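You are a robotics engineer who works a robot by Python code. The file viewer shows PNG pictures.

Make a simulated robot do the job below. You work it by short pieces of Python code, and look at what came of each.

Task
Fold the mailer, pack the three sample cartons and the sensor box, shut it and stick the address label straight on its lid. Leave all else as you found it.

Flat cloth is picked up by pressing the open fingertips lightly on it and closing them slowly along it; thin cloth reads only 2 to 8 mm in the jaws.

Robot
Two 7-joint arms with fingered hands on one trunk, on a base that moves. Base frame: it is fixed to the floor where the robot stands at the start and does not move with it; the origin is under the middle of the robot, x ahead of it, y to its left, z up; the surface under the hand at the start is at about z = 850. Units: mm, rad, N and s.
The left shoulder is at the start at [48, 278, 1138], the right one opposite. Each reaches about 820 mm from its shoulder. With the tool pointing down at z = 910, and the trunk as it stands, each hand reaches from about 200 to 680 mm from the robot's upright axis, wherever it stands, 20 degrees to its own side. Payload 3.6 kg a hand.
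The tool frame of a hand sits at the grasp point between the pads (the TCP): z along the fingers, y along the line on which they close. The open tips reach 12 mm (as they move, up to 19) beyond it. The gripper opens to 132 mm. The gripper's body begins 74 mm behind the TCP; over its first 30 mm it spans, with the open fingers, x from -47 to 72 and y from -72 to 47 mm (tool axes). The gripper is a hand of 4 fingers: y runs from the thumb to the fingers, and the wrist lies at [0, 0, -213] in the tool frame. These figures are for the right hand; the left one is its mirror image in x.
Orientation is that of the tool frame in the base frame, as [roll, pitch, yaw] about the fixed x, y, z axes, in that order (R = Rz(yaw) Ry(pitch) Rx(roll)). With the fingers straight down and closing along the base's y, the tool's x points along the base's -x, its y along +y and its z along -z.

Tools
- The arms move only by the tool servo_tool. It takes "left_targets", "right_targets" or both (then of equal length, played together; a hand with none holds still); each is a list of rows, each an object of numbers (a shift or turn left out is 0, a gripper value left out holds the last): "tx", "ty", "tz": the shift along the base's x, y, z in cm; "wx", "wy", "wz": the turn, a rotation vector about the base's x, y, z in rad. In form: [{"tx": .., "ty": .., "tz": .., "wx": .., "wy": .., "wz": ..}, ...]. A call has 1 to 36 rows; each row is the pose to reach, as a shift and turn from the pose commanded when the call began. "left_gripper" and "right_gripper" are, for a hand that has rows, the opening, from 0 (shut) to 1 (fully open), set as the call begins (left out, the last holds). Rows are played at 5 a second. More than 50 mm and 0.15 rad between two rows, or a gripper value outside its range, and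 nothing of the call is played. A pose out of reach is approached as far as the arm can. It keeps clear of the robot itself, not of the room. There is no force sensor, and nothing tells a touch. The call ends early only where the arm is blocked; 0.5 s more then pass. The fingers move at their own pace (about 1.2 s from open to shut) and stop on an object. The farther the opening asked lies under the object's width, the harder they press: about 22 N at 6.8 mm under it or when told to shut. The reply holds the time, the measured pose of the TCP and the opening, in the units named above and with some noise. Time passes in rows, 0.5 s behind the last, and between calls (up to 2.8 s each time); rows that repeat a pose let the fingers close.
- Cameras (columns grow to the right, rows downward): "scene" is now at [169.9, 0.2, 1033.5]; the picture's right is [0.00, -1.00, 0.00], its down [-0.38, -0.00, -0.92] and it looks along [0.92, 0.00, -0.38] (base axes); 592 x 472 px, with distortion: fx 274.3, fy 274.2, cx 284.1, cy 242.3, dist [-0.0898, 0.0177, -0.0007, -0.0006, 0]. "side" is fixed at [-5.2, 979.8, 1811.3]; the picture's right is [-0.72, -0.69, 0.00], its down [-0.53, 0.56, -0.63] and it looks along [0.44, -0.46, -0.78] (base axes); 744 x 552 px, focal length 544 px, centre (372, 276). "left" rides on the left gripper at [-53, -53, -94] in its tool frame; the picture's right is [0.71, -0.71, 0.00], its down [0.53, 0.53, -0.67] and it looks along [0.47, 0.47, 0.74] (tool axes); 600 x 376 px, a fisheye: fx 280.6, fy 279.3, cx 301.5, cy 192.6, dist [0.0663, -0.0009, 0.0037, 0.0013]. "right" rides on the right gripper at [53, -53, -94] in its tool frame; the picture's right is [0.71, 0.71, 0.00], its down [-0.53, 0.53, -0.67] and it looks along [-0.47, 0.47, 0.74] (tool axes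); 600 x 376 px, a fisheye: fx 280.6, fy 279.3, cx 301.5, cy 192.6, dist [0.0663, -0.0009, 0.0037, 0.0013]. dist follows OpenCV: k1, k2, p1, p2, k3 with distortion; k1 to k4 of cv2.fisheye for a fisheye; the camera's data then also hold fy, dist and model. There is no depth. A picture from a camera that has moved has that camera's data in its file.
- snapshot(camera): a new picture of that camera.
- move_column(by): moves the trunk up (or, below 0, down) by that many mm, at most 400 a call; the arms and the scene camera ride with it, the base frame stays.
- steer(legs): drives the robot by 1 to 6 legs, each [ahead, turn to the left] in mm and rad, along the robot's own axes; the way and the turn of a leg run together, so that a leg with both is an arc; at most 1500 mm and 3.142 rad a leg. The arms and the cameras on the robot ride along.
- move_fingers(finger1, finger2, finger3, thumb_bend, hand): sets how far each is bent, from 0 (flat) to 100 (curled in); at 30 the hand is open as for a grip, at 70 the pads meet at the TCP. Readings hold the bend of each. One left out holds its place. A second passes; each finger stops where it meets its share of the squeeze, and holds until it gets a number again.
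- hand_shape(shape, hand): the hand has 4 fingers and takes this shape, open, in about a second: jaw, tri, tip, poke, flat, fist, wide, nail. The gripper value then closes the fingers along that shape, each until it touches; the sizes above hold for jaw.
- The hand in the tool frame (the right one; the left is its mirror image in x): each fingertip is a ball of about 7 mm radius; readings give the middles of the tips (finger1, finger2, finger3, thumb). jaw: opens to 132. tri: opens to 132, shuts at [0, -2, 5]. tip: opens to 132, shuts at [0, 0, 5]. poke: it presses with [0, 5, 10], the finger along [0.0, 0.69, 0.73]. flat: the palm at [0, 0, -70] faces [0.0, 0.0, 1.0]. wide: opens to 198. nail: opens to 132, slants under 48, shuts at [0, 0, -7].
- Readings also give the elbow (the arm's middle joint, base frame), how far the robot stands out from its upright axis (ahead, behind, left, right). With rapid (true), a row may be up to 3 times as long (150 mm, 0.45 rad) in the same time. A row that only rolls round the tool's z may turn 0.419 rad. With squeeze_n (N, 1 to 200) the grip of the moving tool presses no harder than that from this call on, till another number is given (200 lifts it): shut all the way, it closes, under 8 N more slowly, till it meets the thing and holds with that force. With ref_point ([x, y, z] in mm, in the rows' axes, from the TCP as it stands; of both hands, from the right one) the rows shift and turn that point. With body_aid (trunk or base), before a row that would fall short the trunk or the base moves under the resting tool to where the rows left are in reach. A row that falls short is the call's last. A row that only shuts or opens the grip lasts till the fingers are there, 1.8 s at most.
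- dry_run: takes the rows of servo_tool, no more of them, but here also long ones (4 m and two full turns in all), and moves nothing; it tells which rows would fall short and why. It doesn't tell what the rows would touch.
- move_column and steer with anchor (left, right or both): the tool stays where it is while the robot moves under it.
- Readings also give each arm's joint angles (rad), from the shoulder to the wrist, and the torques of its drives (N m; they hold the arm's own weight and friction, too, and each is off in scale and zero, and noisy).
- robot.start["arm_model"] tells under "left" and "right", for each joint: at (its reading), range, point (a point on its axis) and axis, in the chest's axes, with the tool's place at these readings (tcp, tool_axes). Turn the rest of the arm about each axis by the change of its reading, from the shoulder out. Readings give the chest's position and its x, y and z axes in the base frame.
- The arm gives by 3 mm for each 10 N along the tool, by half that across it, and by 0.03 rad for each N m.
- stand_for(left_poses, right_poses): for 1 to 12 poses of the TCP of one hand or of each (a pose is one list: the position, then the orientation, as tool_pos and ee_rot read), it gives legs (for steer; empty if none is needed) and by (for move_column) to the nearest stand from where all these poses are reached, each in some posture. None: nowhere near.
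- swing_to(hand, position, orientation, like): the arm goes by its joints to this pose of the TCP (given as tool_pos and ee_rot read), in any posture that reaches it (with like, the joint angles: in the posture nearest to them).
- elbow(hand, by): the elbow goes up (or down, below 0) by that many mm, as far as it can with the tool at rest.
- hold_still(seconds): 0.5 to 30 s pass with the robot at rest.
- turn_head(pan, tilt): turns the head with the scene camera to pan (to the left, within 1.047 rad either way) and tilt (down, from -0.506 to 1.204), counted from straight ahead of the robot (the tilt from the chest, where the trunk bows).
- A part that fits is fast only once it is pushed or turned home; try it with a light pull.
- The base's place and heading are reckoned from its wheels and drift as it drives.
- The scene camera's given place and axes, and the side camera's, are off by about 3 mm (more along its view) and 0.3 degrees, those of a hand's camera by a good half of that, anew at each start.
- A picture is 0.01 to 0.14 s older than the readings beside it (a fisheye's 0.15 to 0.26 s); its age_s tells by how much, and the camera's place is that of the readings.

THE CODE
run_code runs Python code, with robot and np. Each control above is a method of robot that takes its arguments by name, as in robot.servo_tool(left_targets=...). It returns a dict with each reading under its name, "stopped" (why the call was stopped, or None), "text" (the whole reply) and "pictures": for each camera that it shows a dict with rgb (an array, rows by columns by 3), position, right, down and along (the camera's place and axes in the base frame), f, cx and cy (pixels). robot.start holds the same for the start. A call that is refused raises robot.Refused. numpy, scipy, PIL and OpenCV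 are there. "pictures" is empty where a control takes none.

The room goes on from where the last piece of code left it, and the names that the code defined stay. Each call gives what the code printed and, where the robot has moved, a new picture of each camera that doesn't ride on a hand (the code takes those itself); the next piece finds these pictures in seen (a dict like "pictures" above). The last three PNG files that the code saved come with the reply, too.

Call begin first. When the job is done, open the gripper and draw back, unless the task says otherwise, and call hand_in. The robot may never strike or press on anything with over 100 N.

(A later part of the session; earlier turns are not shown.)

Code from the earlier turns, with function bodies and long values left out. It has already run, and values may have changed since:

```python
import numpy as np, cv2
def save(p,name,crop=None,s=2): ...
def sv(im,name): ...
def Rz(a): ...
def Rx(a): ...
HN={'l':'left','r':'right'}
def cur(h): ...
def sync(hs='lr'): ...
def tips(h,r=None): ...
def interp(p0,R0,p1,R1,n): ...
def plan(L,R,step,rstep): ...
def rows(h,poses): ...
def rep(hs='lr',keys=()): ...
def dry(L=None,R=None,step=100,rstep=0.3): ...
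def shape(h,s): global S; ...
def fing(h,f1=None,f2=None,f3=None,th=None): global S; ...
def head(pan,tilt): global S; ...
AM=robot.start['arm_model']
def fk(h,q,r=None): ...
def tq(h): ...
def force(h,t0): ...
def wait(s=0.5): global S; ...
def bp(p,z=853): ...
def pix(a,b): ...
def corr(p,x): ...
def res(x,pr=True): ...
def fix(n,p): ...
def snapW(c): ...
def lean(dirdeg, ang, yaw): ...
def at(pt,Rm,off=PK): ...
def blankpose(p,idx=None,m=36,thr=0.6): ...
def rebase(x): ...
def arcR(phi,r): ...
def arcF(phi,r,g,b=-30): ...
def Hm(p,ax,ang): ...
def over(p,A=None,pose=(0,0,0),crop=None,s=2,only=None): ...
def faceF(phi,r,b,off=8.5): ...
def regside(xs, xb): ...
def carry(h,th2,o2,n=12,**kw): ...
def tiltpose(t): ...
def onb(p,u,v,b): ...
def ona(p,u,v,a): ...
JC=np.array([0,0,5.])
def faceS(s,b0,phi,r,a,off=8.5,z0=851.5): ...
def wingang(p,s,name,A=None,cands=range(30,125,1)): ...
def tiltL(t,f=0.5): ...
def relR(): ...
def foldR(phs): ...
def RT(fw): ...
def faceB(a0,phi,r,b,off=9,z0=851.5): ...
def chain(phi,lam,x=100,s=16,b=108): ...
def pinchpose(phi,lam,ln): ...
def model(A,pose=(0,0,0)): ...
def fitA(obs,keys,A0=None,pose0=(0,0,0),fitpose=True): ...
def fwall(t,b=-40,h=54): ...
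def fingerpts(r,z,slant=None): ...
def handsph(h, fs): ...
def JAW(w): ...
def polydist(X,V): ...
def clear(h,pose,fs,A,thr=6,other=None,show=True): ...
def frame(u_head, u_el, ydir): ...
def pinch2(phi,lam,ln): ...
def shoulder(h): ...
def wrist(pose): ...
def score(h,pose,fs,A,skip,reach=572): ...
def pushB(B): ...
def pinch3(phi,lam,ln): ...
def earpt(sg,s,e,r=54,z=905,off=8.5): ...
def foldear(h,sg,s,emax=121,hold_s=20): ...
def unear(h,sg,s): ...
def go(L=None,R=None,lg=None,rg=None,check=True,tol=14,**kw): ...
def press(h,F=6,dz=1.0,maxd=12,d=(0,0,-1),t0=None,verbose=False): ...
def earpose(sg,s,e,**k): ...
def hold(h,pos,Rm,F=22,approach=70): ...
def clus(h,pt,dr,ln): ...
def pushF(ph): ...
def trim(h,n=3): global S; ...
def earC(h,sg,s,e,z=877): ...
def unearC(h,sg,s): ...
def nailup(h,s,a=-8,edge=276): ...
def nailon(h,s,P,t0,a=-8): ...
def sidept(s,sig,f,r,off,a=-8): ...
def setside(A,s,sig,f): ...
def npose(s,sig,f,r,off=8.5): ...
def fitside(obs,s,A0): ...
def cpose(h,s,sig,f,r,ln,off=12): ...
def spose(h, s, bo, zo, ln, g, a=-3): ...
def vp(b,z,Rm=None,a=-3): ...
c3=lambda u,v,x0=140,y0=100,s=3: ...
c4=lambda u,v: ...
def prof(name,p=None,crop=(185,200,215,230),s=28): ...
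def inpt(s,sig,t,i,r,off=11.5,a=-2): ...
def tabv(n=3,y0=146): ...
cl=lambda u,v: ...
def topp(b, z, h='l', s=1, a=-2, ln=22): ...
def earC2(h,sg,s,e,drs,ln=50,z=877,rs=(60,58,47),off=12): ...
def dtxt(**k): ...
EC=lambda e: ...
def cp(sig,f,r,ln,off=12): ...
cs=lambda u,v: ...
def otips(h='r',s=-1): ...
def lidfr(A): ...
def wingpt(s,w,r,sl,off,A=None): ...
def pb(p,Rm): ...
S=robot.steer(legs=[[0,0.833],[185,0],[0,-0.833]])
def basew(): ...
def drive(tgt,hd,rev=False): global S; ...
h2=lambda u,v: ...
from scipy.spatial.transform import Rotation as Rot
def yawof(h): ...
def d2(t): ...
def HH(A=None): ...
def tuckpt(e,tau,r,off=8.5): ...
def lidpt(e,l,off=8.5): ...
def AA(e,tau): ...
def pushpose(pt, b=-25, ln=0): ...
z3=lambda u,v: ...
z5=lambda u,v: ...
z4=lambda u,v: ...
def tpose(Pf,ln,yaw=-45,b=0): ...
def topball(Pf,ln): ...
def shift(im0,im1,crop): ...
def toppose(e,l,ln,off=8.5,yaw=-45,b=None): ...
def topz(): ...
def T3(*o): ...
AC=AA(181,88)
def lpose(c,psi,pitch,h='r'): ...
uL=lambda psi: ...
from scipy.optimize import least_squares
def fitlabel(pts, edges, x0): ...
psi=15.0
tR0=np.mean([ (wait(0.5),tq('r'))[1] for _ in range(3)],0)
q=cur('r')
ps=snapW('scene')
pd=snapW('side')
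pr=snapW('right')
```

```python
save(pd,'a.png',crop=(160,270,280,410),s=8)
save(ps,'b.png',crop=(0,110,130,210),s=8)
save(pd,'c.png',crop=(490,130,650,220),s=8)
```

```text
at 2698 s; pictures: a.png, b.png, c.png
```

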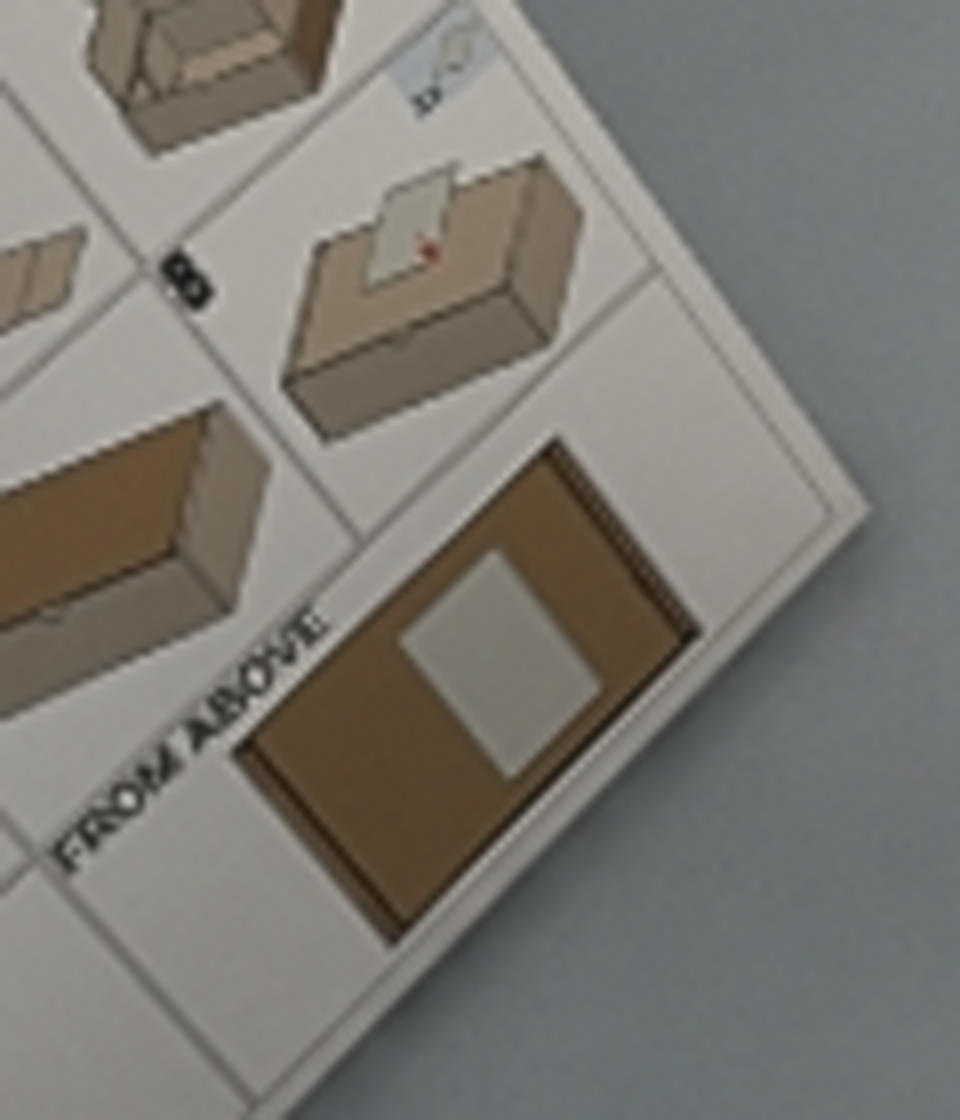

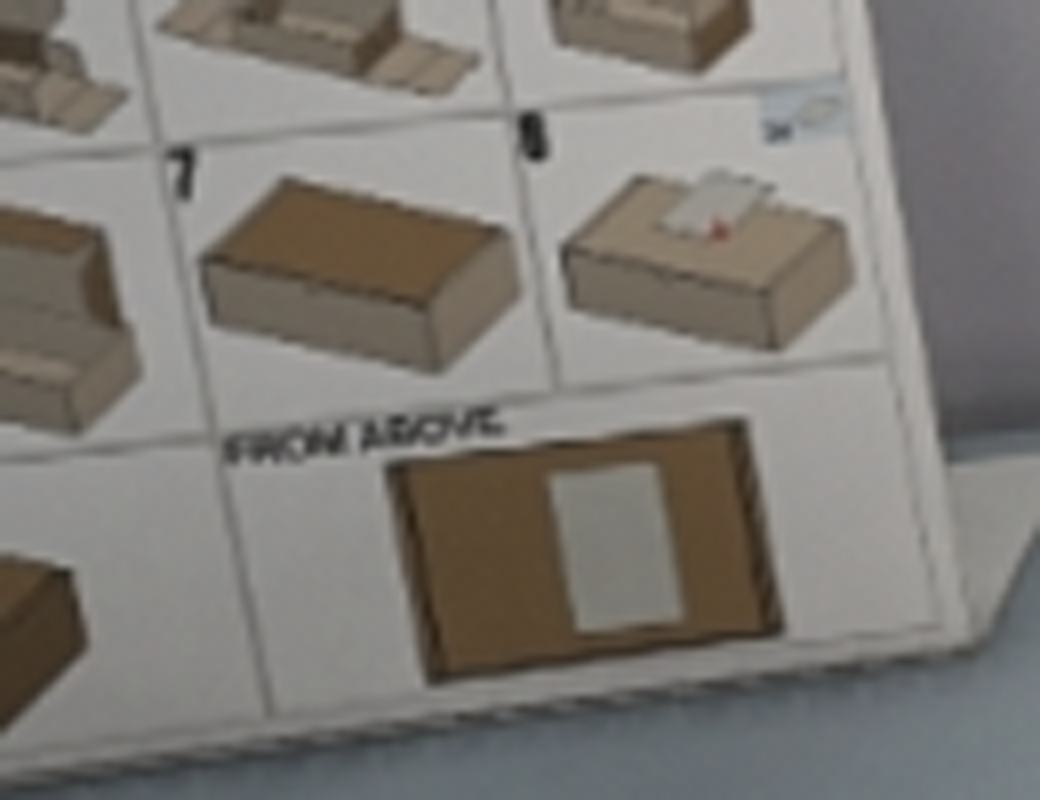

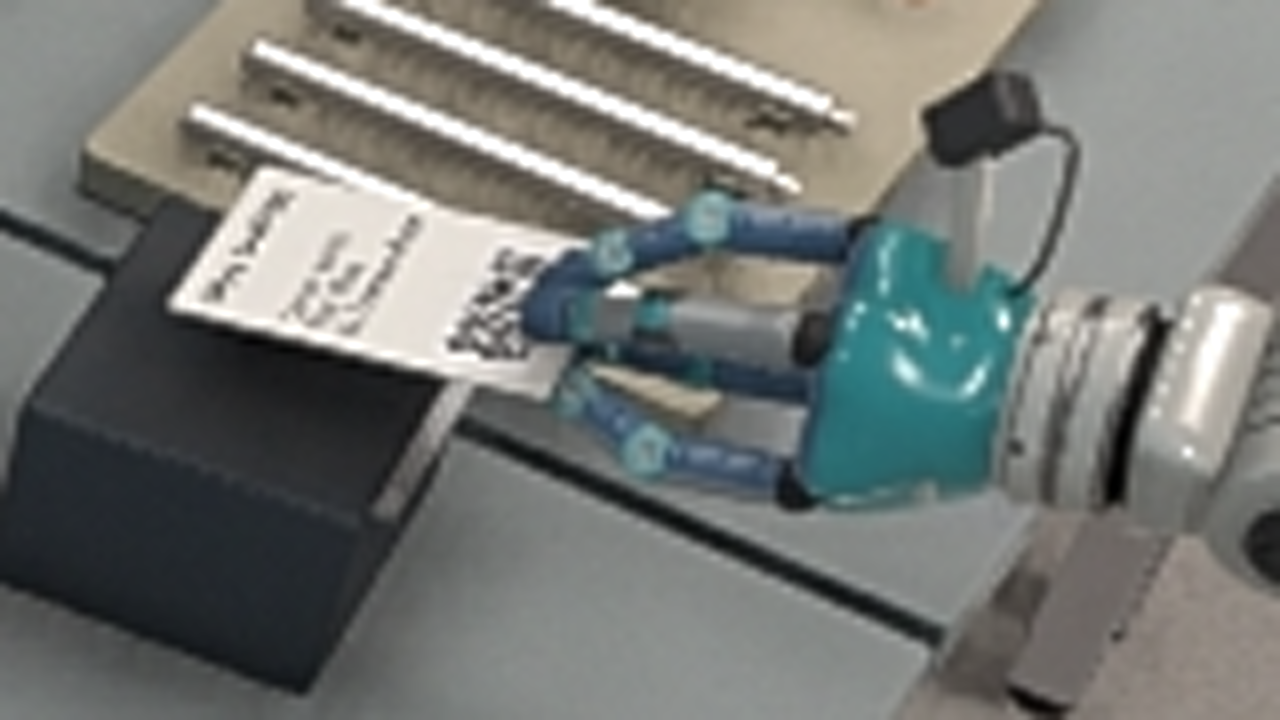

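```python
dst=np.float32([[80,121],[80,-121],[-80,-121],[-80,121]])
for box,lab in (([[232,750],[557,437],[703,631],[393,947]],[[398,637],[498,547],[603,690],[510,780]]),([[386,464],[745,419],[784,634],[429,686]],[[548,476],[656,462],[684,622],[578,634]])):
    H=cv2.getPerspectiveTransform(np.float32(box),dst)
    q=cv2.perspectiveTransform(np.float32(lab)[None],H)[0];print(q.round(1).tolist(),q.mean(0))
```

```text
[[58.599998474121094, 16.100000381469727], [55.400001525878906, -57.20000076293945], [-59.900001525878906, -55.0], [-57.900001525878906, 16.399999618530273]] [ -0.95 -19.9 ]
[[57.099998474121094, 17.799999237060547], [57.20000076293945, -55.5], [-60.70000076293945, -54.5], [-58.400001525878906, 17.600000381469727]] [ -1.22 -18.64]
at 2698 s; pictures: none, as the robot has not moved
```

```python
go(R=lpose([60,-475,1030],15,12),step=15)
go(R=lpose([-60,-380,1040],15,12),step=20)
print(S['text'][-900:])
Rp=[pb(*lpose([-46,-18,950],0,14)),pb(*lpose([-46,-18,1010],0,14)),pb(*lpose([-100,-18,965],0,14))]
Lp=[pb(*clus('l',[50,-18,935],-60,25)),pb(*clus('l',[50,-18,1000],-60,25))]
r=robot.stand_for(left_poses=Lp,right_poses=Rp);print(r['text'][:400])
for z in (1040,950):
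    print(dtxt(R=lpose([-46,-18,z],0,14)))
```

```text
r [  56.7 -475.9 1031.2] err [1.4 0.4 0.2] rerr [-0.1  0.3 -0.2] w 0.7 q [ 0.79  0.84 -0.87  1.27 -2.23  0.07 -0.54]
  r [ -62.8 -381.3 1041.5] err [ 1.9 -0.   0.5] rerr [-0.2 -0.2 -0.1] w 0.3 q [ 0.26  0.55 -0.34  1.92 -2.72  0.56 -0.58]
, 2.026, -1.379, 1.29, -0.368]
left_joint torques: [9.97, 1.38, 4.43, -3.0, -0.02, -0.07, 0.13]
left_elbow: [10.3, 884.2, 1369.3]
right_tool_pos: [232.9, 41.4, 1041.5]
right_ee_rot: [-1.86, -0.769, -1.154]
right_grip_width: 0.3
right_shape: jaw
right_bend: [71.0, 70.0, 70.0, 70.0]
right_fingertips: [[5.9, -0.4, 4.3], [0.1, 6.2, 5.7], [-6.8, 0.4, 6.1], [0.3, -6.6, 5.5]]
right_joint angles: [0.264, 0.55, -0.337, 1.925, -2.716, 0.565, -0.578]
right_joint torques: [8.84, 4.51, 3.42, 2.89, 0.07, -0.8, -0.08]
right_elbow: [-242.8, -77.6, 1008.9]
right joints allow a turn about the tool's z of: [2.094, -2.618]
trunk travel left (down, up): [-540.0, 135.0]
robot x, y, heading: [-263.3, 375.5, -0.243]
stands out: [580.0, 254.0, 636.0, 507.0]
chest position: [-263.0, 373.6, 1263.9]
chest axes: [[0.9706, -0.2406, -0.0058], [0.2406, 0.9706, 0.0], [0.0056, -0.0014, 1.0]]
head pan, tilt: [0.099, 0.62]
legs: [[0.0, 0.785], [106.1, 0.0], [0.0, -0.785]]
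by: 0.0
right hand would fall short: row 1, 2, 3, 4 (row 1: the arm would meet the robot's body; short by 11.0 mm and 0.0 rad; another posture of the arm reac
right hand would fall short: row 1, 2, 3, 4 (row 1: the arm would meet the robot's body; short by 4.0 mm and 0.0 rad; the last pose is in reach with t
at 2702 s; pictures: scene, side
```

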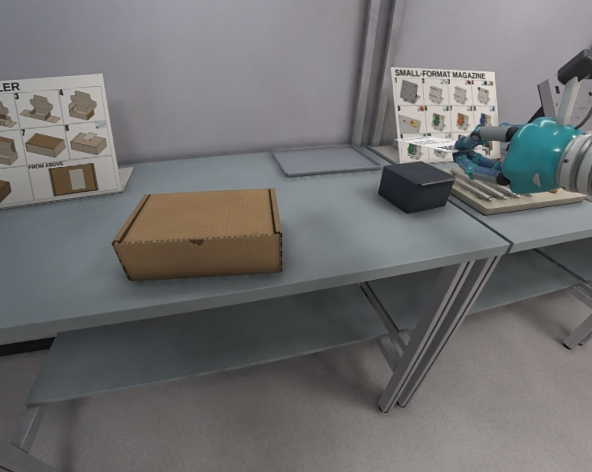

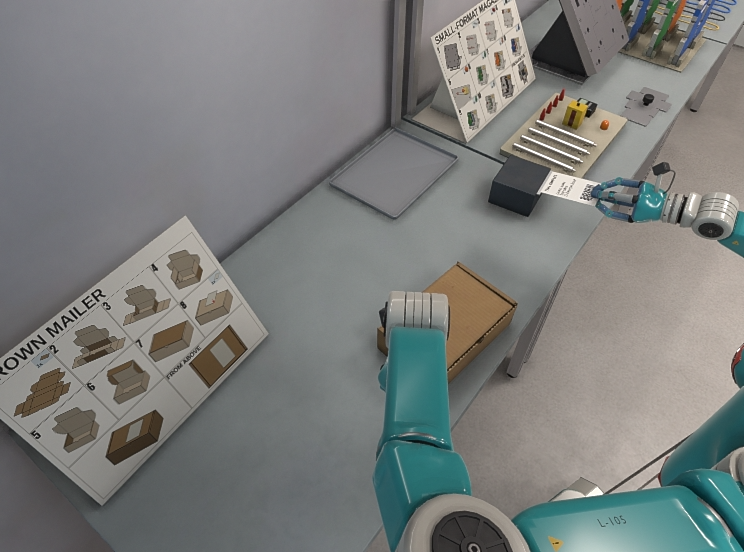

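```python
def equiv(pose,st):
    p0,h0=basew();R_=Rz(h0-st[2]);return (R_@(pose[0]-np.array([st[0],st[1],0]))+np.array([*p0,0]),R_@pose[1])
def dfull(**k):
    out=plan(k.get('L'),k.get('R'),100,0.3)
    return robot.dry_run(**{HN[h]+'_targets':rows(h,out[h][:36]) for h in out})['text'].split('\n')[0][:220]
for st in [(-560,100,-11),(-560,160,-11),(-520,130,-20),(-500,160,-30),(-560,200,-20)]:
    print(st)
    print('  R',dfull(R=[equiv(q,st) for q in (lpose([-46,-18,1040],0,14),lpose([-46,-18,950],0,14),lpose([-100,-18,955],0,14))]))
    print('  L',dfull(L=[equiv(q,st) for q in (clus('l',[50,-18,1020],-60,30),clus('l',[50,-18,935],-60,30))]))
```

```text
(-560, 100, -11)
  R right hand would fall short: row 1, 2, 3, 4 (row 1: the arm would meet the robot's body; short by 32.0 mm and 0.052 rad; another posture of the arm reaches the last pose; with body_aid the robot looks for a place from wh
  L every row is in reach
(-560, 160, -11)
  R right hand would fall short: row 1, 2, 3, 4 (row 1: the arm would meet the robot's body; short by 13.0 mm and 0.035 rad; another posture of the arm reaches the last pose; with body_aid the robot looks for a place from wh
  L every row is in reach
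(-520, 130, -20)
  R right hand would fall short: row 2, 3, 4, 5 (row 2: the arm would meet the robot's body; short by 70.0 mm and 0.035 rad; another posture of the arm reaches the last pose; with body_aid the robot looks for a place from wh
  L every row is in reach
(-500, 160, -30)
  R right hand would fall short: row 2, 3, 4, 5 (row 2: the arm would meet the robot's body; short by 69.0 mm and 0.017 rad; another posture of the arm reaches the last pose; with body_aid the robot looks for a place from wh
  L every row is in reach
(-560, 200, -20)
  R right hand would fall short: row 1, 2, 3, 4 (row 1: the arm would meet the robot's body; short by 5.0 mm and 0.0 rad; another posture of the arm reaches the last pose; with body_aid the robot looks for a place from which
  L every row is in reach
at 2702 s; pictures: scene, side
```

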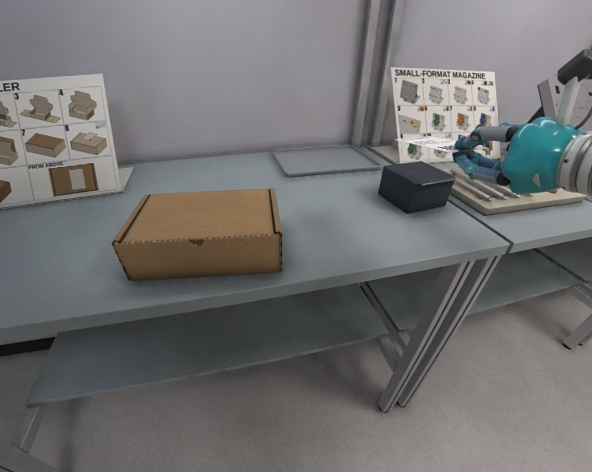

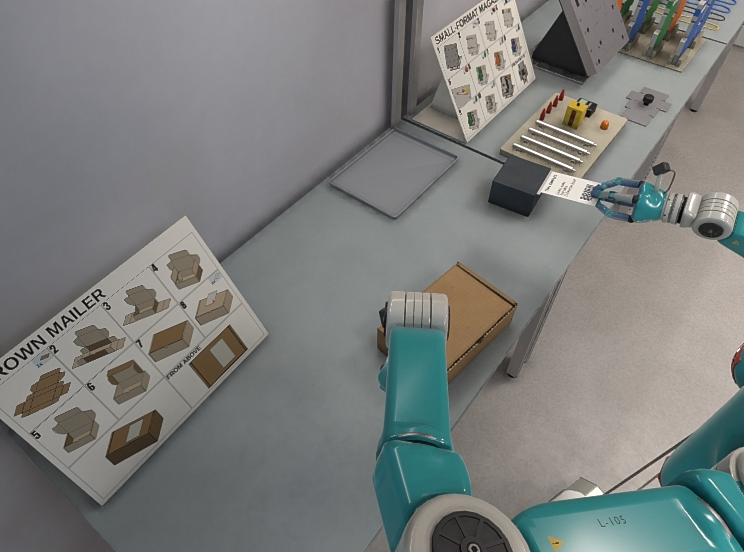

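```python
print([j['range'] for j in robot.start['arm_model']['right']['joints']] if 'joints' in robot.start['arm_model']['right'] else robot.start['arm_model']['right'])
S=robot.elbow(hand='right',by=80);print(S['stopped'],S['right_elbow'],S['right_joint angles']);rep('r')
for st in [(-573.9,-70.5,-11.27),(-560,30,-11),(-560,100,-11),(-520,130,-20)]:
    print(st)
    print('  R',dfull(R=[equiv(q,st) for q in (lpose([-46,-18,1040],0,14),lpose([-46,-18,950],0,14),lpose([-100,-18,955],0,14))]))
```

```text
{'at': [1.87588, 0.94405, -1.27741, 1.61268, -1.16797, 1.74044, 2.68467], 'range': [[-1.15192, 2.96706], [-0.40143, 2.56563], [-2.56563, 2.56563], [0.03491, 2.51327], [-2.86234, 2.86234], [-2.00713, 2.00713], [-3.00197, 3.00197]], 'point': [[18.9, -214.6, 1.5], [38.0, -274.9, 26.5], [109.4, -321.9, 64.6], [289.4, -406.5, 159.6], [351.7, -338.6, 188.8], [435.6, -165.5, 225.1], [437.7, -165.4, 170.1]], 'axis': [[-0.0003, -0.9553, 0.2955], [0.3012, -0.2819, -0.9109], [0.7624, -0.5026, 0.4076], [-0.454, 0.0335, 0.8904], [0.4289, 0.8841, 0.1855], [-0.8965, 0.4418, -0.0334], [0.0375, 0.0005, -0.9993]], 'slides': [False, False, False, False, False, False, False], 'tcp': [443.6, -165.4, 12.3], 'tool_axes': [[-0.9993, 0.0008, -0.0375], [0.0008, 1.0, 0.0005], [0.0375, 0.0005, -0.9993]]}
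None [-237.1, -99.8, 1024.3] [0.3, 0.641, -0.428, 1.93, -2.819, 0.529, -0.382]
  r [ -63.9 -380.5 1041.6] err [0.9 0.7 0.6] rerr [-0.2 -0.2 -0.1] w 0.4 q [ 0.3   0.64 -0.43  1.93 -2.82  0.53 -0.38]
(-573.9, -70.5, -11.27)
  R right hand would fall short: row 1, 2, 3, 4, 5, 6 (row 1: the arm would meet the robot's body; short by 11.0 mm and 0.0 rad; the last pose is in reach with the trunk moved by -100.0 mm; with body_aid the robot looks for 
(-560, 30, -11)
  R right hand would fall short: row 1, 2, 3, 4, 5 (row 1: the arm would meet the robot's body; short by 15.0 mm and 0.017 rad; another posture of the arm reaches the last pose; with body_aid the robot looks for a place from
(-560, 100, -11)
  R right hand would fall short: row 1, 2, 3, 4 (row 1: the arm would meet the robot's body; short by 32.0 mm and 0.052 rad; another posture of the arm reaches the last pose; with body_aid the robot looks for a place from wh
(-520, 130, -20)
  R right hand would fall short: row 2, 3, 4, 5 (row 2: the arm would meet the robot's body; short by 70.0 mm and 0.035 rad; another posture of the arm reaches the last pose; with body_aid the robot looks for a place from wh
at 2702 s; pictures: scene, side
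```

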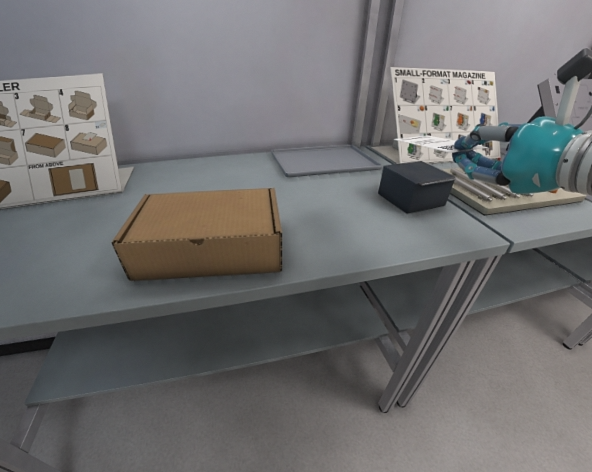

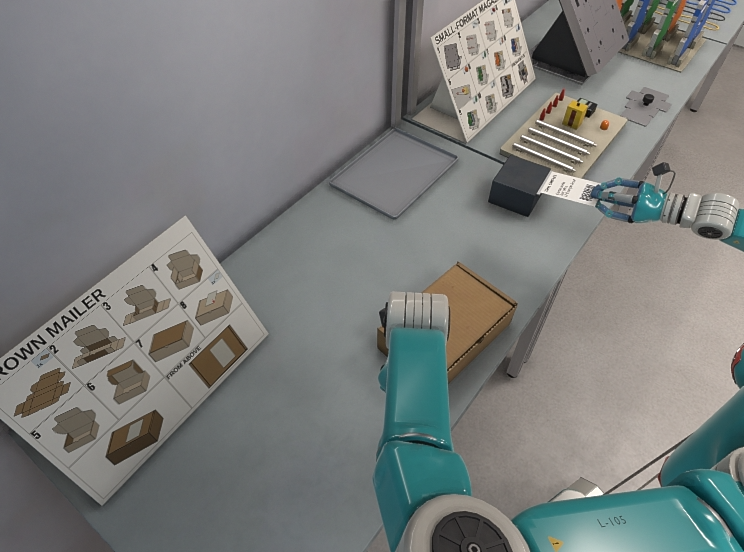

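```python
pts,ax,tcp,T=fk('r',S['right_joint angles']);print(pts,tcp,T)
```

```text
[[-597.05 -286.5  1264.89]
 [-604.46 -354.1  1265.77]
 [-589.98 -412.81 1194.34]
 [-527.7  -543.37 1028.04]
 [-434.51 -518.15 1032.92]
 [-266.76 -433.12 1087.23]
 [-214.66 -419.28 1076.08]] [ -65.23 -379.63 1043.96] [[ 0.32  0.04  0.95]
 [-0.64 -0.72  0.25]
 [ 0.7  -0.69 -0.2 ]]
at 2702 s; pictures: none, as the robot has not moved
```

```python
RNG=np.array(AM['right']['range'])
def iks(h,pose,n=60,seed=0):
    rg=np.array(AM[HN[h]]['range']);rs_=np.random.RandomState(seed);out=[]
    def f(q):
        _,_,t,T=fk(h,q);return np.r_[t-pose[0],200*Rot.from_matrix(T@pose[1].T).as_rotvec()]
    for i in range(n):
        q0=rg[:,0]+rs_.rand(7)*(rg[:,1]-rg[:,0])
        s=least_squares(f,q0,bounds=(rg[:,0]+0.05,rg[:,1]-0.05),max_nfev=60)
        if s.cost<1: out.append((s.x,fk(h,s.x)[0][3]))
    return sorted(out,key=lambda t:t[1][2])
for st in [(-573.9,-70.5,-11.27),(-560,100,-11)]:
    print(st)
    for q,e in iks('r',equiv(lpose([-46,-18,960],0,14),st),40): print(q.round(2),e.round(0))
```

```text
(-573.9, -70.5, -11.27)
Traceback (most recent call last):
  File "code243", line 14, in <module>
    for q,e in iks('r',equiv(lpose([-46,-18,960],0,14),st),40): print(q.round(2),e.round(0))
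               ~~~^^^^^^^^^^^^^^^^^^^^^^^^^^^^^^^^^^^^^^^^^^^^
  File "code243", line 9, in iks
    s=least_squares(f,q0,bounds=(rg[:,0]+0.05,rg[:,1]-0.05),max_nfev=60)
ValueError: Initial guess is outside of provided bounds
at 2702 s; pictures: none, as the robot has not moved
```

```python
def iks(h,pose,n=60,seed=0):
    rg=np.array(AM[HN[h]]['range'])+[0.05,-0.05];rs_=np.random.RandomState(seed);out=[]
    def f(q):
        _,_,t,T=fk(h,q);return np.r_[t-pose[0],200*Rot.from_matrix(T@pose[1].T).as_rotvec()]
    for i in range(n):
        q0=rg[:,0]+rs_.rand(7)*(rg[:,1]-rg[:,0])
        s=least_squares(f,q0,bounds=(rg[:,0],rg[:,1]),max_nfev=60)
        if s.cost<1: out.append((s.x,fk(h,s.x)[0][3]))
    return sorted(out,key=lambda t:t[1][2])
for st in [(-573.9,-70.5,-11.27),(-560,100,-11)]:
    print(st)
    for q,e in iks('r',equiv(lpose([-46,-18,960],0,14),st),40): print(q.round(2),e.round(0))
```

```text
(-573.9, -70.5, -11.27)
[ 0.54 -0.35 -0.9   1.09 -1.   -0.95 -2.62] [-440. -242. 1022.]
[ 0.54 -0.35 -0.9   1.09 -1.   -0.95 -2.62] [-440. -242. 1023.]
[ 0.54 -0.35 -0.9   1.09 -1.   -0.95 -2.62] [-440. -242. 1023.]
[ 0.55 -0.35 -0.91  1.09 -0.99 -0.96 -2.61] [-439. -243. 1023.]
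[ 0.55 -0.35 -0.91  1.09 -0.99 -0.96 -2.61] [-439. -243. 1023.]
[ 0.57 -0.33 -0.94  1.09 -0.96 -0.99 -2.59] [-433. -248. 1025.]
[ 0.61 -0.31 -0.99  1.09 -0.91 -1.02 -2.56] [-425. -254. 1028.]
[ 0.63 -0.3  -1.01  1.09 -0.89 -1.03 -2.55] [-421. -256. 1030.]
[ 0.64 -0.29 -1.03  1.09 -0.86 -1.05 -2.53] [-418. -258. 1031.]
[ 0.71 -0.25 -1.11  1.1   2.36  1.1   0.66] [-404. -266. 1039.]
[ 0.75 -0.23 -1.16  1.1   2.42  1.14  0.7 ] [-394. -271. 1046.]
[ 0.87 -0.2  -1.3   1.1  -0.58 -1.21 -2.33] [-373. -278. 1064.]
[ 0.96 -0.18 -1.41  1.1   2.68  1.26  0.9 ] [-356. -281. 1082.]
[ 0.97 -0.18 -1.42  1.1  -0.46 -1.26 -2.24] [-355. -281. 1083.]
[ 0.97 -0.18 -1.42  1.1  -0.45 -1.27 -2.23] [-355. -281. 1084.]
[ 1.1  -0.17 -1.56  1.1  -0.3  -1.31 -2.11] [-337. -279. 1109.]
[ 1.57 -0.29 -2.12  1.09 -2.81  1.3   1.54] [-314. -221. 1210.]
(-560, 100, -11)
[ 0.2  -0.07 -0.63  1.65  2.39  0.72  0.02] [-522. -328.  965.]
[ 0.28  0.04 -0.74  1.66  2.4   0.82  0.17] [-502. -360.  970.]
[ 0.3   0.05 -0.76  1.66 -0.74 -0.84 -2.95] [-499. -365.  971.]
[ 0.05 -0.32 -0.42  1.64 -0.68 -0.52  2.76] [-551. -254.  973.]
[ 0.04 -0.34 -0.4   1.64 -0.67 -0.5   2.72] [-553. -247.  975.]
[ 0.04 -0.34 -0.4   1.64 -0.67 -0.5   2.72] [-553. -247.  976.]
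[ 0.03 -0.35 -0.39  1.64 -0.66 -0.49  2.7 ] [-554. -244.  976.]
[ 0.03 -0.35 -0.39  1.64 -0.66 -0.49  2.7 ] [-554. -244.  976.]
[ 0.38  0.13 -0.85  1.66 -0.71 -0.92 -2.83] [-479. -389.  980.]
[ 0.39  0.14 -0.87  1.66  2.44  0.93  0.33] [-476. -393.  982.]
[ 0.43  0.18 -0.92  1.66 -0.69 -0.97 -2.76] [-466. -403.  988.]
[ 0.46  0.2  -0.96  1.66 -0.68 -1.   -2.71] [-459. -410.  994.]
[ 0.46  0.2  -0.96  1.66 -0.68 -1.   -2.71] [-458. -411.  994.]
[ 0.48  0.22 -0.98  1.67  2.47  1.01  0.45] [-454. -415.  997.]
[ 0.54  0.26 -1.05  1.67 -0.64 -1.06 -2.61] [-439. -426. 1008.]
[ 0.58  0.28 -1.09  1.67 -0.62 -1.09 -2.57] [-431. -432. 1015.]
[ 0.59  0.28 -1.1   1.67 -0.62 -1.1  -2.56] [-429. -433. 1017.]
[ 0.61  0.29 -1.12  1.67  2.53  1.11  0.6 ] [-425. -436. 1021.]
[ 0.74  0.35 -1.28  1.67 -0.54 -1.2  -2.39] [-394. -449. 1050.]
[ 1.26  0.35 -1.86  1.67 -0.21 -1.42 -1.83] [-305. -429. 1173.]
at 2702 s; pictures: none, as the robot has not moved
```

```python
tg=lpose([-60,-280,1080],0,14)
sol=[(q,e) for q,e in iks('r',tg,60) if q[5]<0 and q[6]<0]
for q,e in sol: print(q.round(2),e.round(0))
q0=np.array(S['right_joint angles'])
q1=min(sol,key=lambda t:abs(t[1][2]-1120))[0]
for t in np.linspace(0,1,9):
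    _,_,tc,T=fk('r',q0+(q1-q0)*t);print(round(t,2),tc.round(0),(tc+110*T[:,2]).round(0),(T@np.array([1,-1,0])/2**.5).round(2))
```

```text
[ 0.58  0.48 -0.79  2.05 -0.27 -1.16 -2.93] [-439. -497. 1040.]
[ 0.7   0.6  -0.94  2.05 -0.25 -1.21 -2.73] [-417. -524. 1077.]
[ 0.72  0.6  -0.96  2.05 -0.24 -1.22 -2.72] [-415. -526. 1080.]
[ 0.76  0.64 -1.01  2.06 -0.24 -1.23 -2.66] [-408. -532. 1094.]
[ 0.91  0.71 -1.18  2.06 -0.21 -1.26 -2.48] [-388. -546. 1135.]
[ 0.98  0.74 -1.26  2.06 -0.19 -1.28 -2.39] [-378. -548. 1155.]
[ 1.02  0.75 -1.31  2.06 -0.19 -1.29 -2.35] [-373. -549. 1166.]
[ 1.04  0.76 -1.33  2.06 -0.18 -1.29 -2.33] [-372. -550. 1171.]
[ 1.21  0.78 -1.52  2.06 -0.15 -1.32 -2.16] [-353. -546. 1213.]
[ 1.5   0.75 -1.85  2.06 -0.08 -1.36 -1.85] [-325. -520. 1286.]
[ 1.54  0.73 -1.89  2.06 -0.07 -1.36 -1.81] [-322. -514. 1296.]
0.0 [ -65. -380. 1044.] [  39. -352. 1022.] [0.2  0.06 0.98]
0.12 [ -77. -297. 1093.] [  17. -241. 1091.] [ 0.02 -0.    1.  ]
0.25 [ -96. -247. 1148.] [ -14. -177. 1169.] [-0.13 -0.14  0.98]
0.38 [-108. -227. 1195.] [ -32. -159. 1236.] [-0.24 -0.3   0.92]
0.5 [-104. -228. 1223.] [ -27. -171. 1276.] [-0.29 -0.4   0.87]
0.62 [ -87. -239. 1225.] [   0. -196. 1276.] [-0.29 -0.43  0.86]
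0.75 [ -66. -251. 1198.] [  34. -224. 1233.] [-0.22 -0.37  0.9 ]
0.88 [ -55. -264. 1146.] [  54. -250. 1154.] [-0.04 -0.22  0.97]
1.0 [ -65. -280. 1081.] [  42. -280. 1055.] [ 0.24 -0.    0.97]
at 2702 s; pictures: none, as the robot has not moved
```

```python
P=pb(*tg)
S=robot.swing_to(hand='right',position=P[:3],orientation=P[3:],like=[float(v) for v in q1]);print(S['stopped'],S['right_joint angles'],S['right_elbow']);sync();rep('r')
for st in [(-573.9,-70.5,-11.27),(-560,30,-11),(-560,100,-11)]:
    print(st)
    print('  R',dfull(R=[equiv(q,st) for q in (lpose([-46,-18,1040],0,14),lpose([-46,-18,950],0,14),lpose([-100,-18,955],0,14))]))
pr2=snapW('right');save(pr2,'c.png')
```

```text
Traceback (most recent call last):
  File "code246", line 3, in <module>
    S=robot.swing_to(hand='right',position=P[:3],orientation=P[3:],like=[float(v) for v in q1]);print(S['stopped'],S['right_joint angles'],S['right_elbow']);sync();rep('r')
Refused: it found no way there; nothing moved
at 2702 s; pictures: scene, side
```

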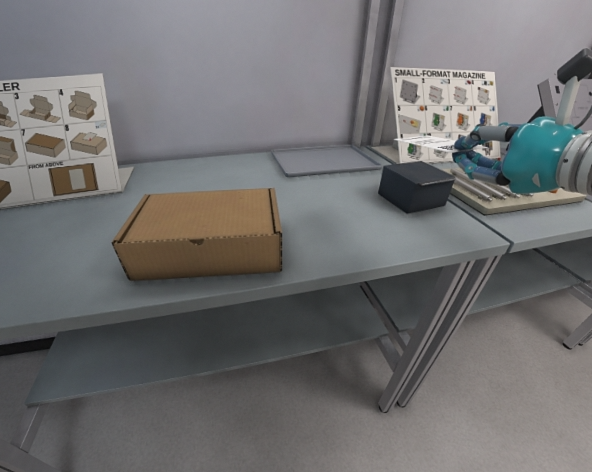

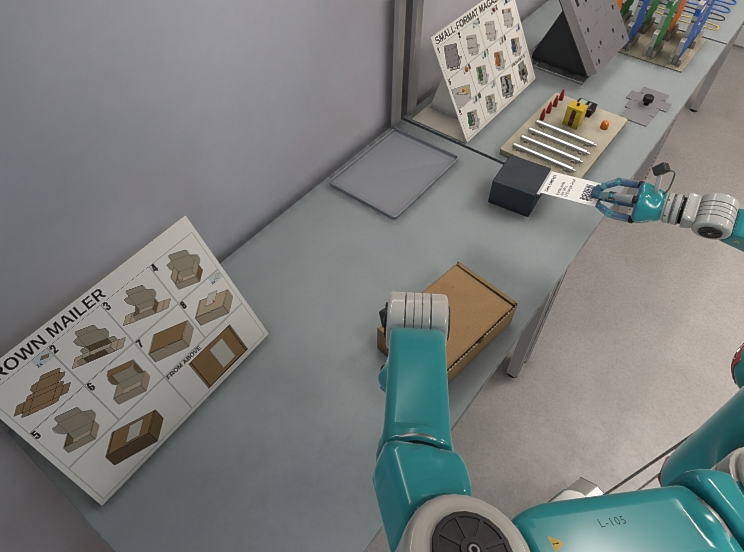

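```python
def swq(q):
    global S
    _,_,tc,T=fk('r',q);P=pb(tc,T)
    S=robot.swing_to(hand='right',position=P[:3],orientation=P[3:],like=[float(v) for v in q]);print(S['stopped'],S['right_joint angles'],S['right_grip_width']);sync()
for t in (0.25,0.5,0.75,1.0):
    swq(q0+(q1-q0)*t)
    if np.abs(np.array(S['right_joint angles'])-(q0+(q1-q0)*t)).max()>0.7: print('deviates');break
rep('r')
pr2=snapW('right');save(pr2,'c.png')
```

```text
Traceback (most recent call last):
  File "code247", line 7, in <module>
    swq(q0+(q1-q0)*t)
    ~~~^^^^^^^^^^^^^^
  File "code247", line 5, in swq
    S=robot.swing_to(hand='right',position=P[:3],orientation=P[3:],like=[float(v) for v in q]);print(S['stopped'],S['right_joint angles'],S['right_grip_width']);sync()
Refused: it found no way there; nothing moved
at 2702 s; pictures: scene, side
```

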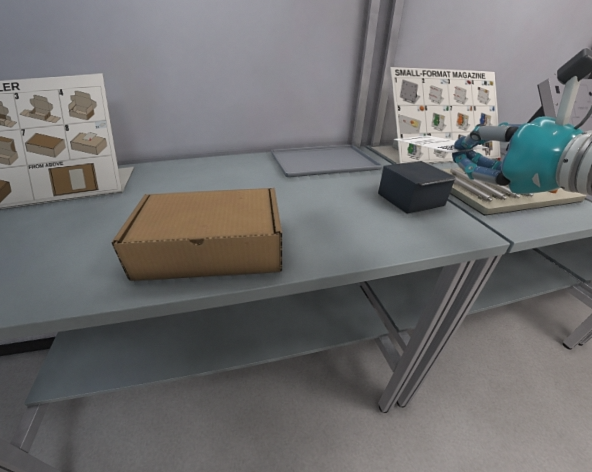

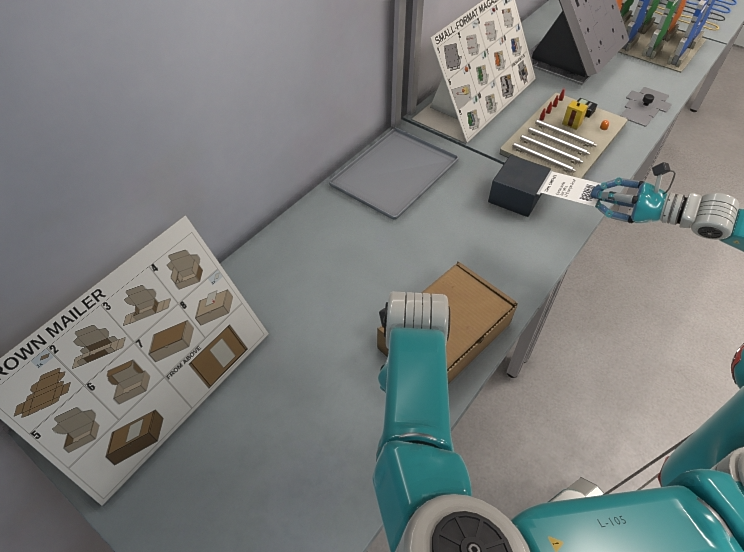

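```python
p,Rm=cur('r')
for d in ([0,30,0],[0,60,0],[0,100,0],[0,200,0],[0,-60,0],[60,0,0],[-60,0,0],[0,0,60],[0,0,-60]):
    print(d,dfull(R=(p+d,Rm)))
for psi,pit in ((0,12),(-15,12),(30,12),(15,0),(15,25)):
    print(psi,pit,dfull(R=lpose([-60,-380,1040],psi,pit)))
```

```text
[0, 30, 0] every row is in reach
[0, 60, 0] every row is in reach
[0, 100, 0] every row is in reach
[0, 200, 0] right hand would fall short: row 2 (row 2: the arm would meet the robot's body; short by 87.0 mm and 0.0 rad; another posture of the arm reaches the last pose; with body_aid the robot looks for a place from which the row
[0, -60, 0] every row is in reach
[60, 0, 0] every row is in reach
[-60, 0, 0] every row is in reach
[0, 0, 60] every row is in reach
[0, 0, -60] every row is in reach
0 12 every row is in reach
-15 12 right hand would fall short: row 2 (row 2: the arm would meet the robot's body; short by 2.0 mm and 0.314 rad; another posture of the arm reaches the last pose; with body_aid the robot looks for a place from which the ro
30 12 every row is in reach
15 0 every row is in reach
15 25 every row is in reach
at 2702 s; pictures: scene, side
```

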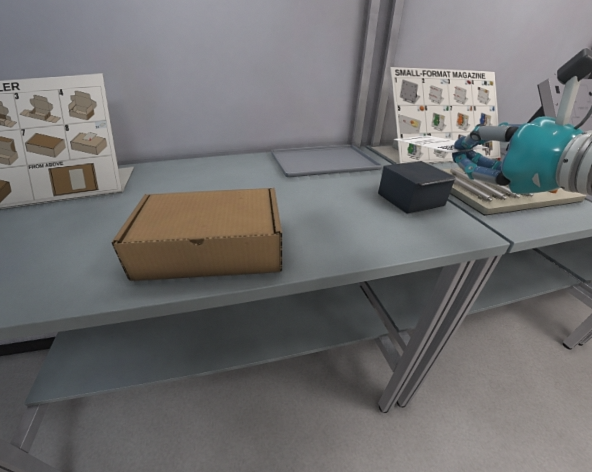

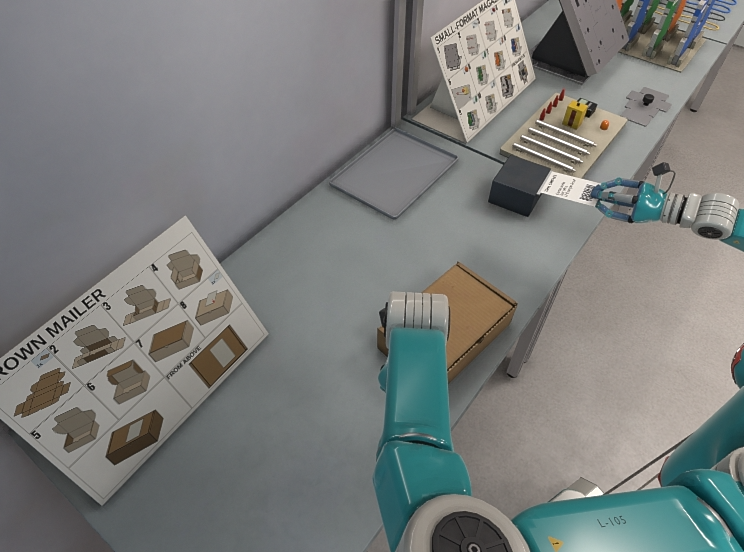

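```python
def qpath(qa,qb,n=8):
    _,_,t0_,T0=fk('r',qa);p,Rm=cur('r');out=[]
    for t in np.linspace(0,1,n+1)[1:]:
        _,_,tc,T=fk('r',qa+(qb-qa)*t);out.append((tc-t0_+p,T@T0.T@Rm))
    return out
qa=np.array(S['right_joint angles']);qb=qa.copy();qb[4]=-2.5;qb[6]=-0.7
pa=qpath(qa,qb,2);qc=qb.copy();qc[5]=-0.45
print([q[0].round(0) for q in pa]);go(R=pa,step=15)
pa=qpath(np.array(S['right_joint angles']),np.array(S['right_joint angles'])*[1,1,1,1,1,0,1]+[0,0,0,0,0,-0.45,0],8)
print([q[0].round(0) for q in pa],dfull(R=pa))
```

```text
[array([ -71., -366., 1036.]), array([ -78., -351., 1033.])]
  r [ -76.3 -351.8 1033.1] err [ 1.2 -1.   0.3] rerr [ 0.4 -0.1 -0.1] w 0.4 q [ 0.34  0.7  -0.49  1.93 -2.56  0.48 -0.56]
[array([ -76., -344., 1057.]), array([ -76., -338., 1081.]), array([ -80., -334., 1105.]), array([ -86., -331., 1129.]), array([ -94., -330., 1152.]), array([-105., -330., 1175.]), array([-118., -331., 1196.]), array([-133., -334., 1216.])] every row is in reach
at 2704 s; pictures: scene, side
```

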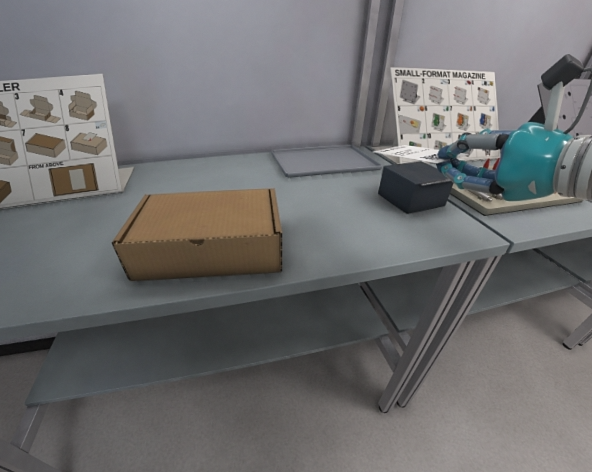

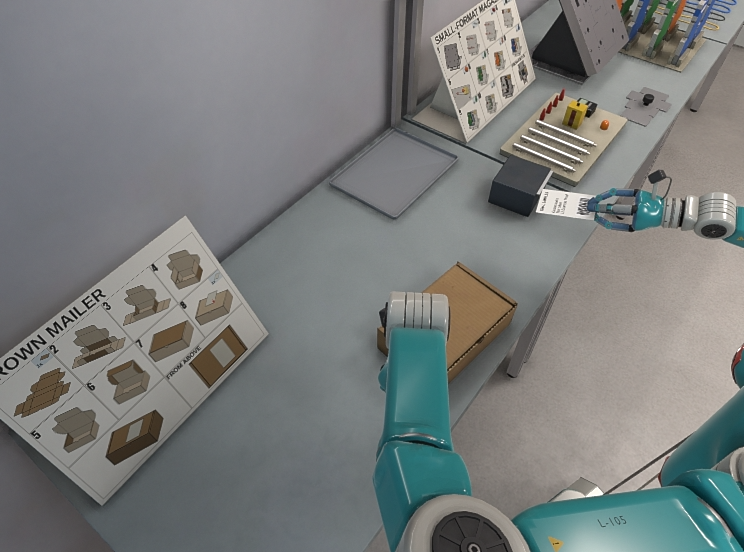

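```python
go(R=pa,step=20)
```

```text
r [-131.4 -332.9 1215.6] err [ 1.3  1.  -0.2] rerr [ 0.2 -0.1 -0.1] w 0.7 q [ 0.36  0.76 -0.55  1.93 -2.44 -0.49 -0.67]
at 2707 s; pictures: scene, side
```

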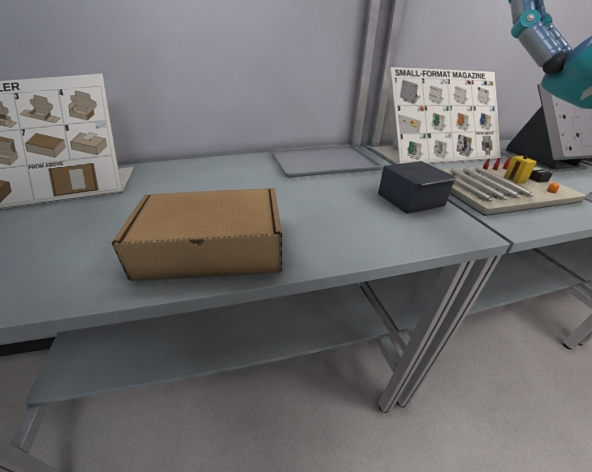

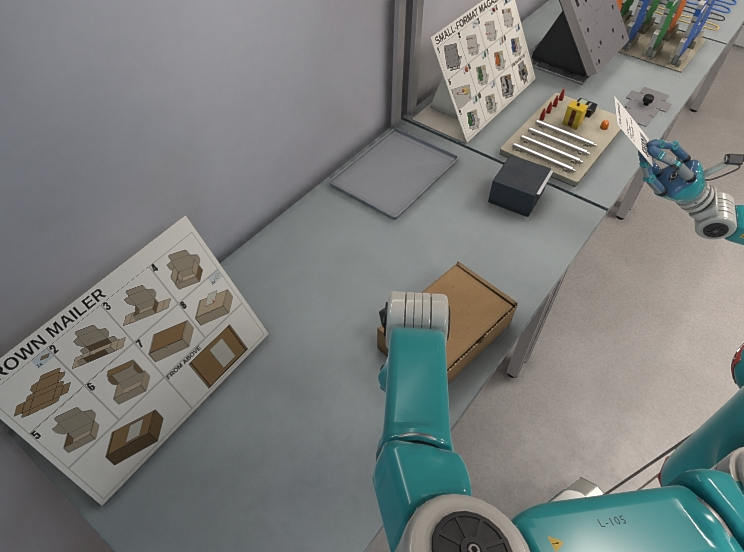

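```python
qa=np.array(S['right_joint angles']);qm=qa+(q1-qa)*0.5
pa=qpath(qa,qm,8);print([q[0].round(0) for q in pa],dfull(R=pa))
go(R=pa,step=20)
S=robot.elbow(hand='right',by=60);print(S['right_elbow']);rep('r')
qa=np.array(S['right_joint angles']);pa=qpath(qa,q1,8);print([q[0].round(0) for q in pa],dfull(R=pa))
go(R=pa,step=20)
for st in [(-573.9,-70.5,-11.27),(-560,30,-11),(-560,100,-11)]:
    print(st)
    print('  R',dfull(R=[equiv(q,st) for q in (lpose([-46,-18,1040],0,14),lpose([-46,-18,950],0,14),lpose([-100,-18,955],0,14))]))
pr2=snapW('right');save(pr2,'c.png')
```

```text
[array([-133., -330., 1229.]), array([-132., -328., 1240.]), array([-128., -328., 1248.]), array([-123., -328., 1253.]), array([-116., -329., 1255.]), array([-107., -329., 1254.]), array([ -97., -329., 1249.]), array([ -87., -327., 1241.])] every row is in reach
  r [ -86.1 -325.9 1243.2] err [1.3 1.1 2.3] rerr [ 0.  -0.1 -0.2] w 0.6 q [ 0.26  0.03 -0.19  1.98 -2.37 -0.   -1.06]
[-184.7, -72.4, 1028.4]
  r [ -87.  -325.3 1242.5] err [0.4 1.7 1.6] rerr [ 0.  -0.1 -0.1] w 0.6 q [ 0.45  0.53 -0.6   1.99 -1.41 -0.59 -1.67]
[array([ -80., -316., 1237.]), array([ -72., -305., 1227.]), array([ -64., -294., 1211.]), array([ -58., -285., 1191.]), array([ -54., -278., 1166.]), array([ -53., -274., 1139.]), array([ -57., -275., 1108.]), array([ -64., -281., 1078.])] every row is in reach
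  r [ -62.6 -280.6 1078.4] err [ 1.8 -0.   0.8] rerr [ 0.1  0.3 -0.2] w 0.3 q [ 0.74  0.62 -0.98  2.05 -0.24 -1.21 -2.69]
(-573.9, -70.5, -11.27)
  R right hand would fall short: row 4, 5 (row 4: the arm would meet the robot's body; short by 33.0 mm and 0.0 rad; the last pose is in reach with the trunk moved by -100.0 mm; with body_aid the robot looks for a place from
(-560, 30, -11)
  R every row is in reach
(-560, 100, -11)
  R every row is in reach
at 2715 s; pictures: scene, side, c.png
```

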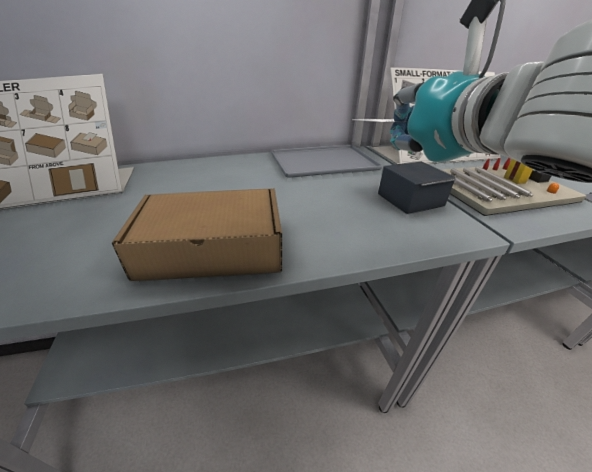

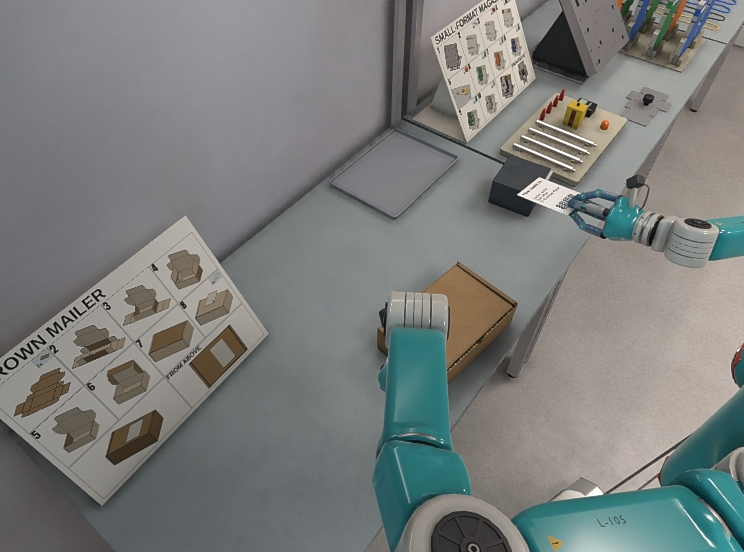

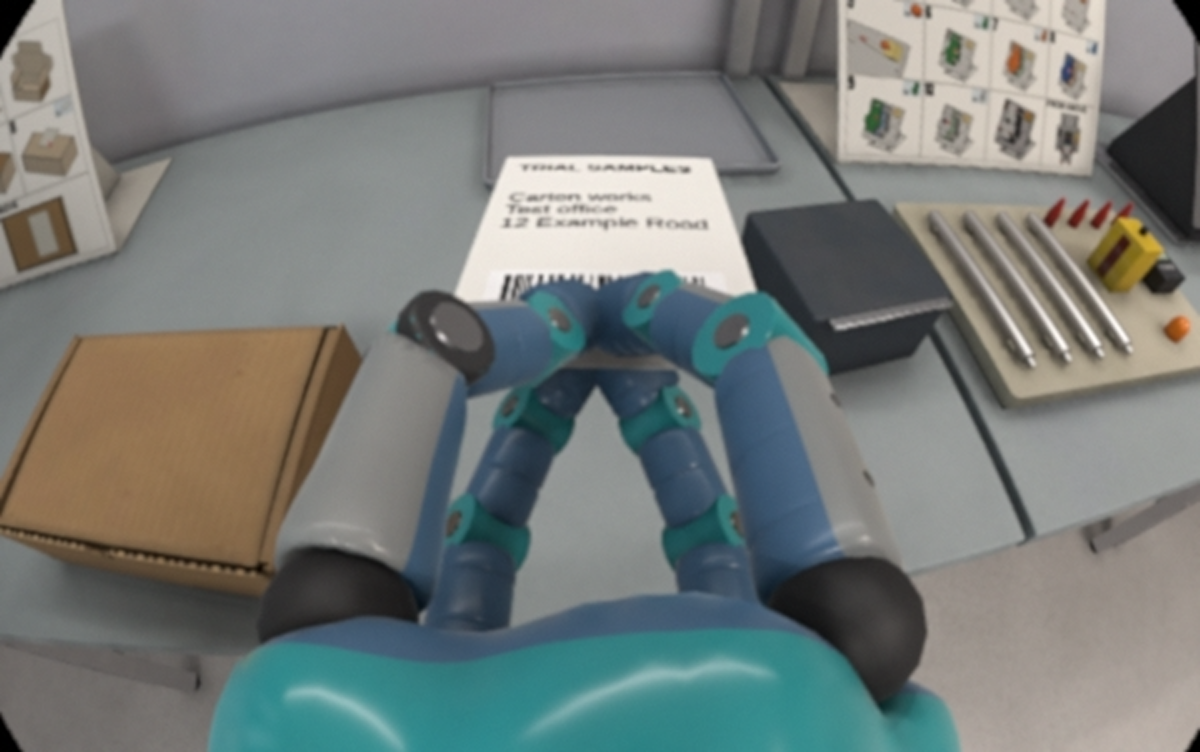

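```python
st=(-550,60,-11)
print('  R',dfull(R=[equiv(q,st) for q in (lpose([-46,-18,1040],0,14),lpose([-46,-18,950],0,14),lpose([-100,-18,955],0,14))]))
print('  L',dfull(L=[equiv(q,st) for q in (clus('l',[50,-18,1020],-70,28),clus('l',[50,-18,935],-70,28))]))
drive(st[:2],st[2])
head(0.05,0.7)
ps=snapW('scene');pd=snapW('side');pr=snapW('right')
sv(over(ps,AC,s=2,only=['F','B','L']),'a.png');save(pr,'c.png')
print(model(AC).keys());rep()
```

```text
R every row is in reach
  L every row is in reach
[[0, 1.5861462428708129], [132.63814407551678, 0], [0, -1.5813619023294465]]
None (array([-561.64,   64.25]), np.float64(-9.669840694407316))
dict_keys(['base', 'F', 'B', 'lid', 'tuck', 'eFL', 'eBL', 'wL', 'sL', 'tL', 'iL', 'eFR', 'eBR', 'wR', 'sR', 'tR', 'iR'])
  l [-117.4  409.9 1077.2] err [-0.4  0.5 -0.5] rerr [ 0.  -0.1 -0.1] w 0.0 q [ 1.57  1.63 -1.67  2.03 -1.38  1.29 -0.37]
  r [ -43.6 -128.6 1077.9] err [-0.4  0.1 -0.3] rerr [-0.  -0.  -0.1] w 0.2 q [ 0.74  0.62 -0.98  2.05 -0.24 -1.21 -2.69]
at 2725 s; pictures: scene, side, a.png, c.png
```

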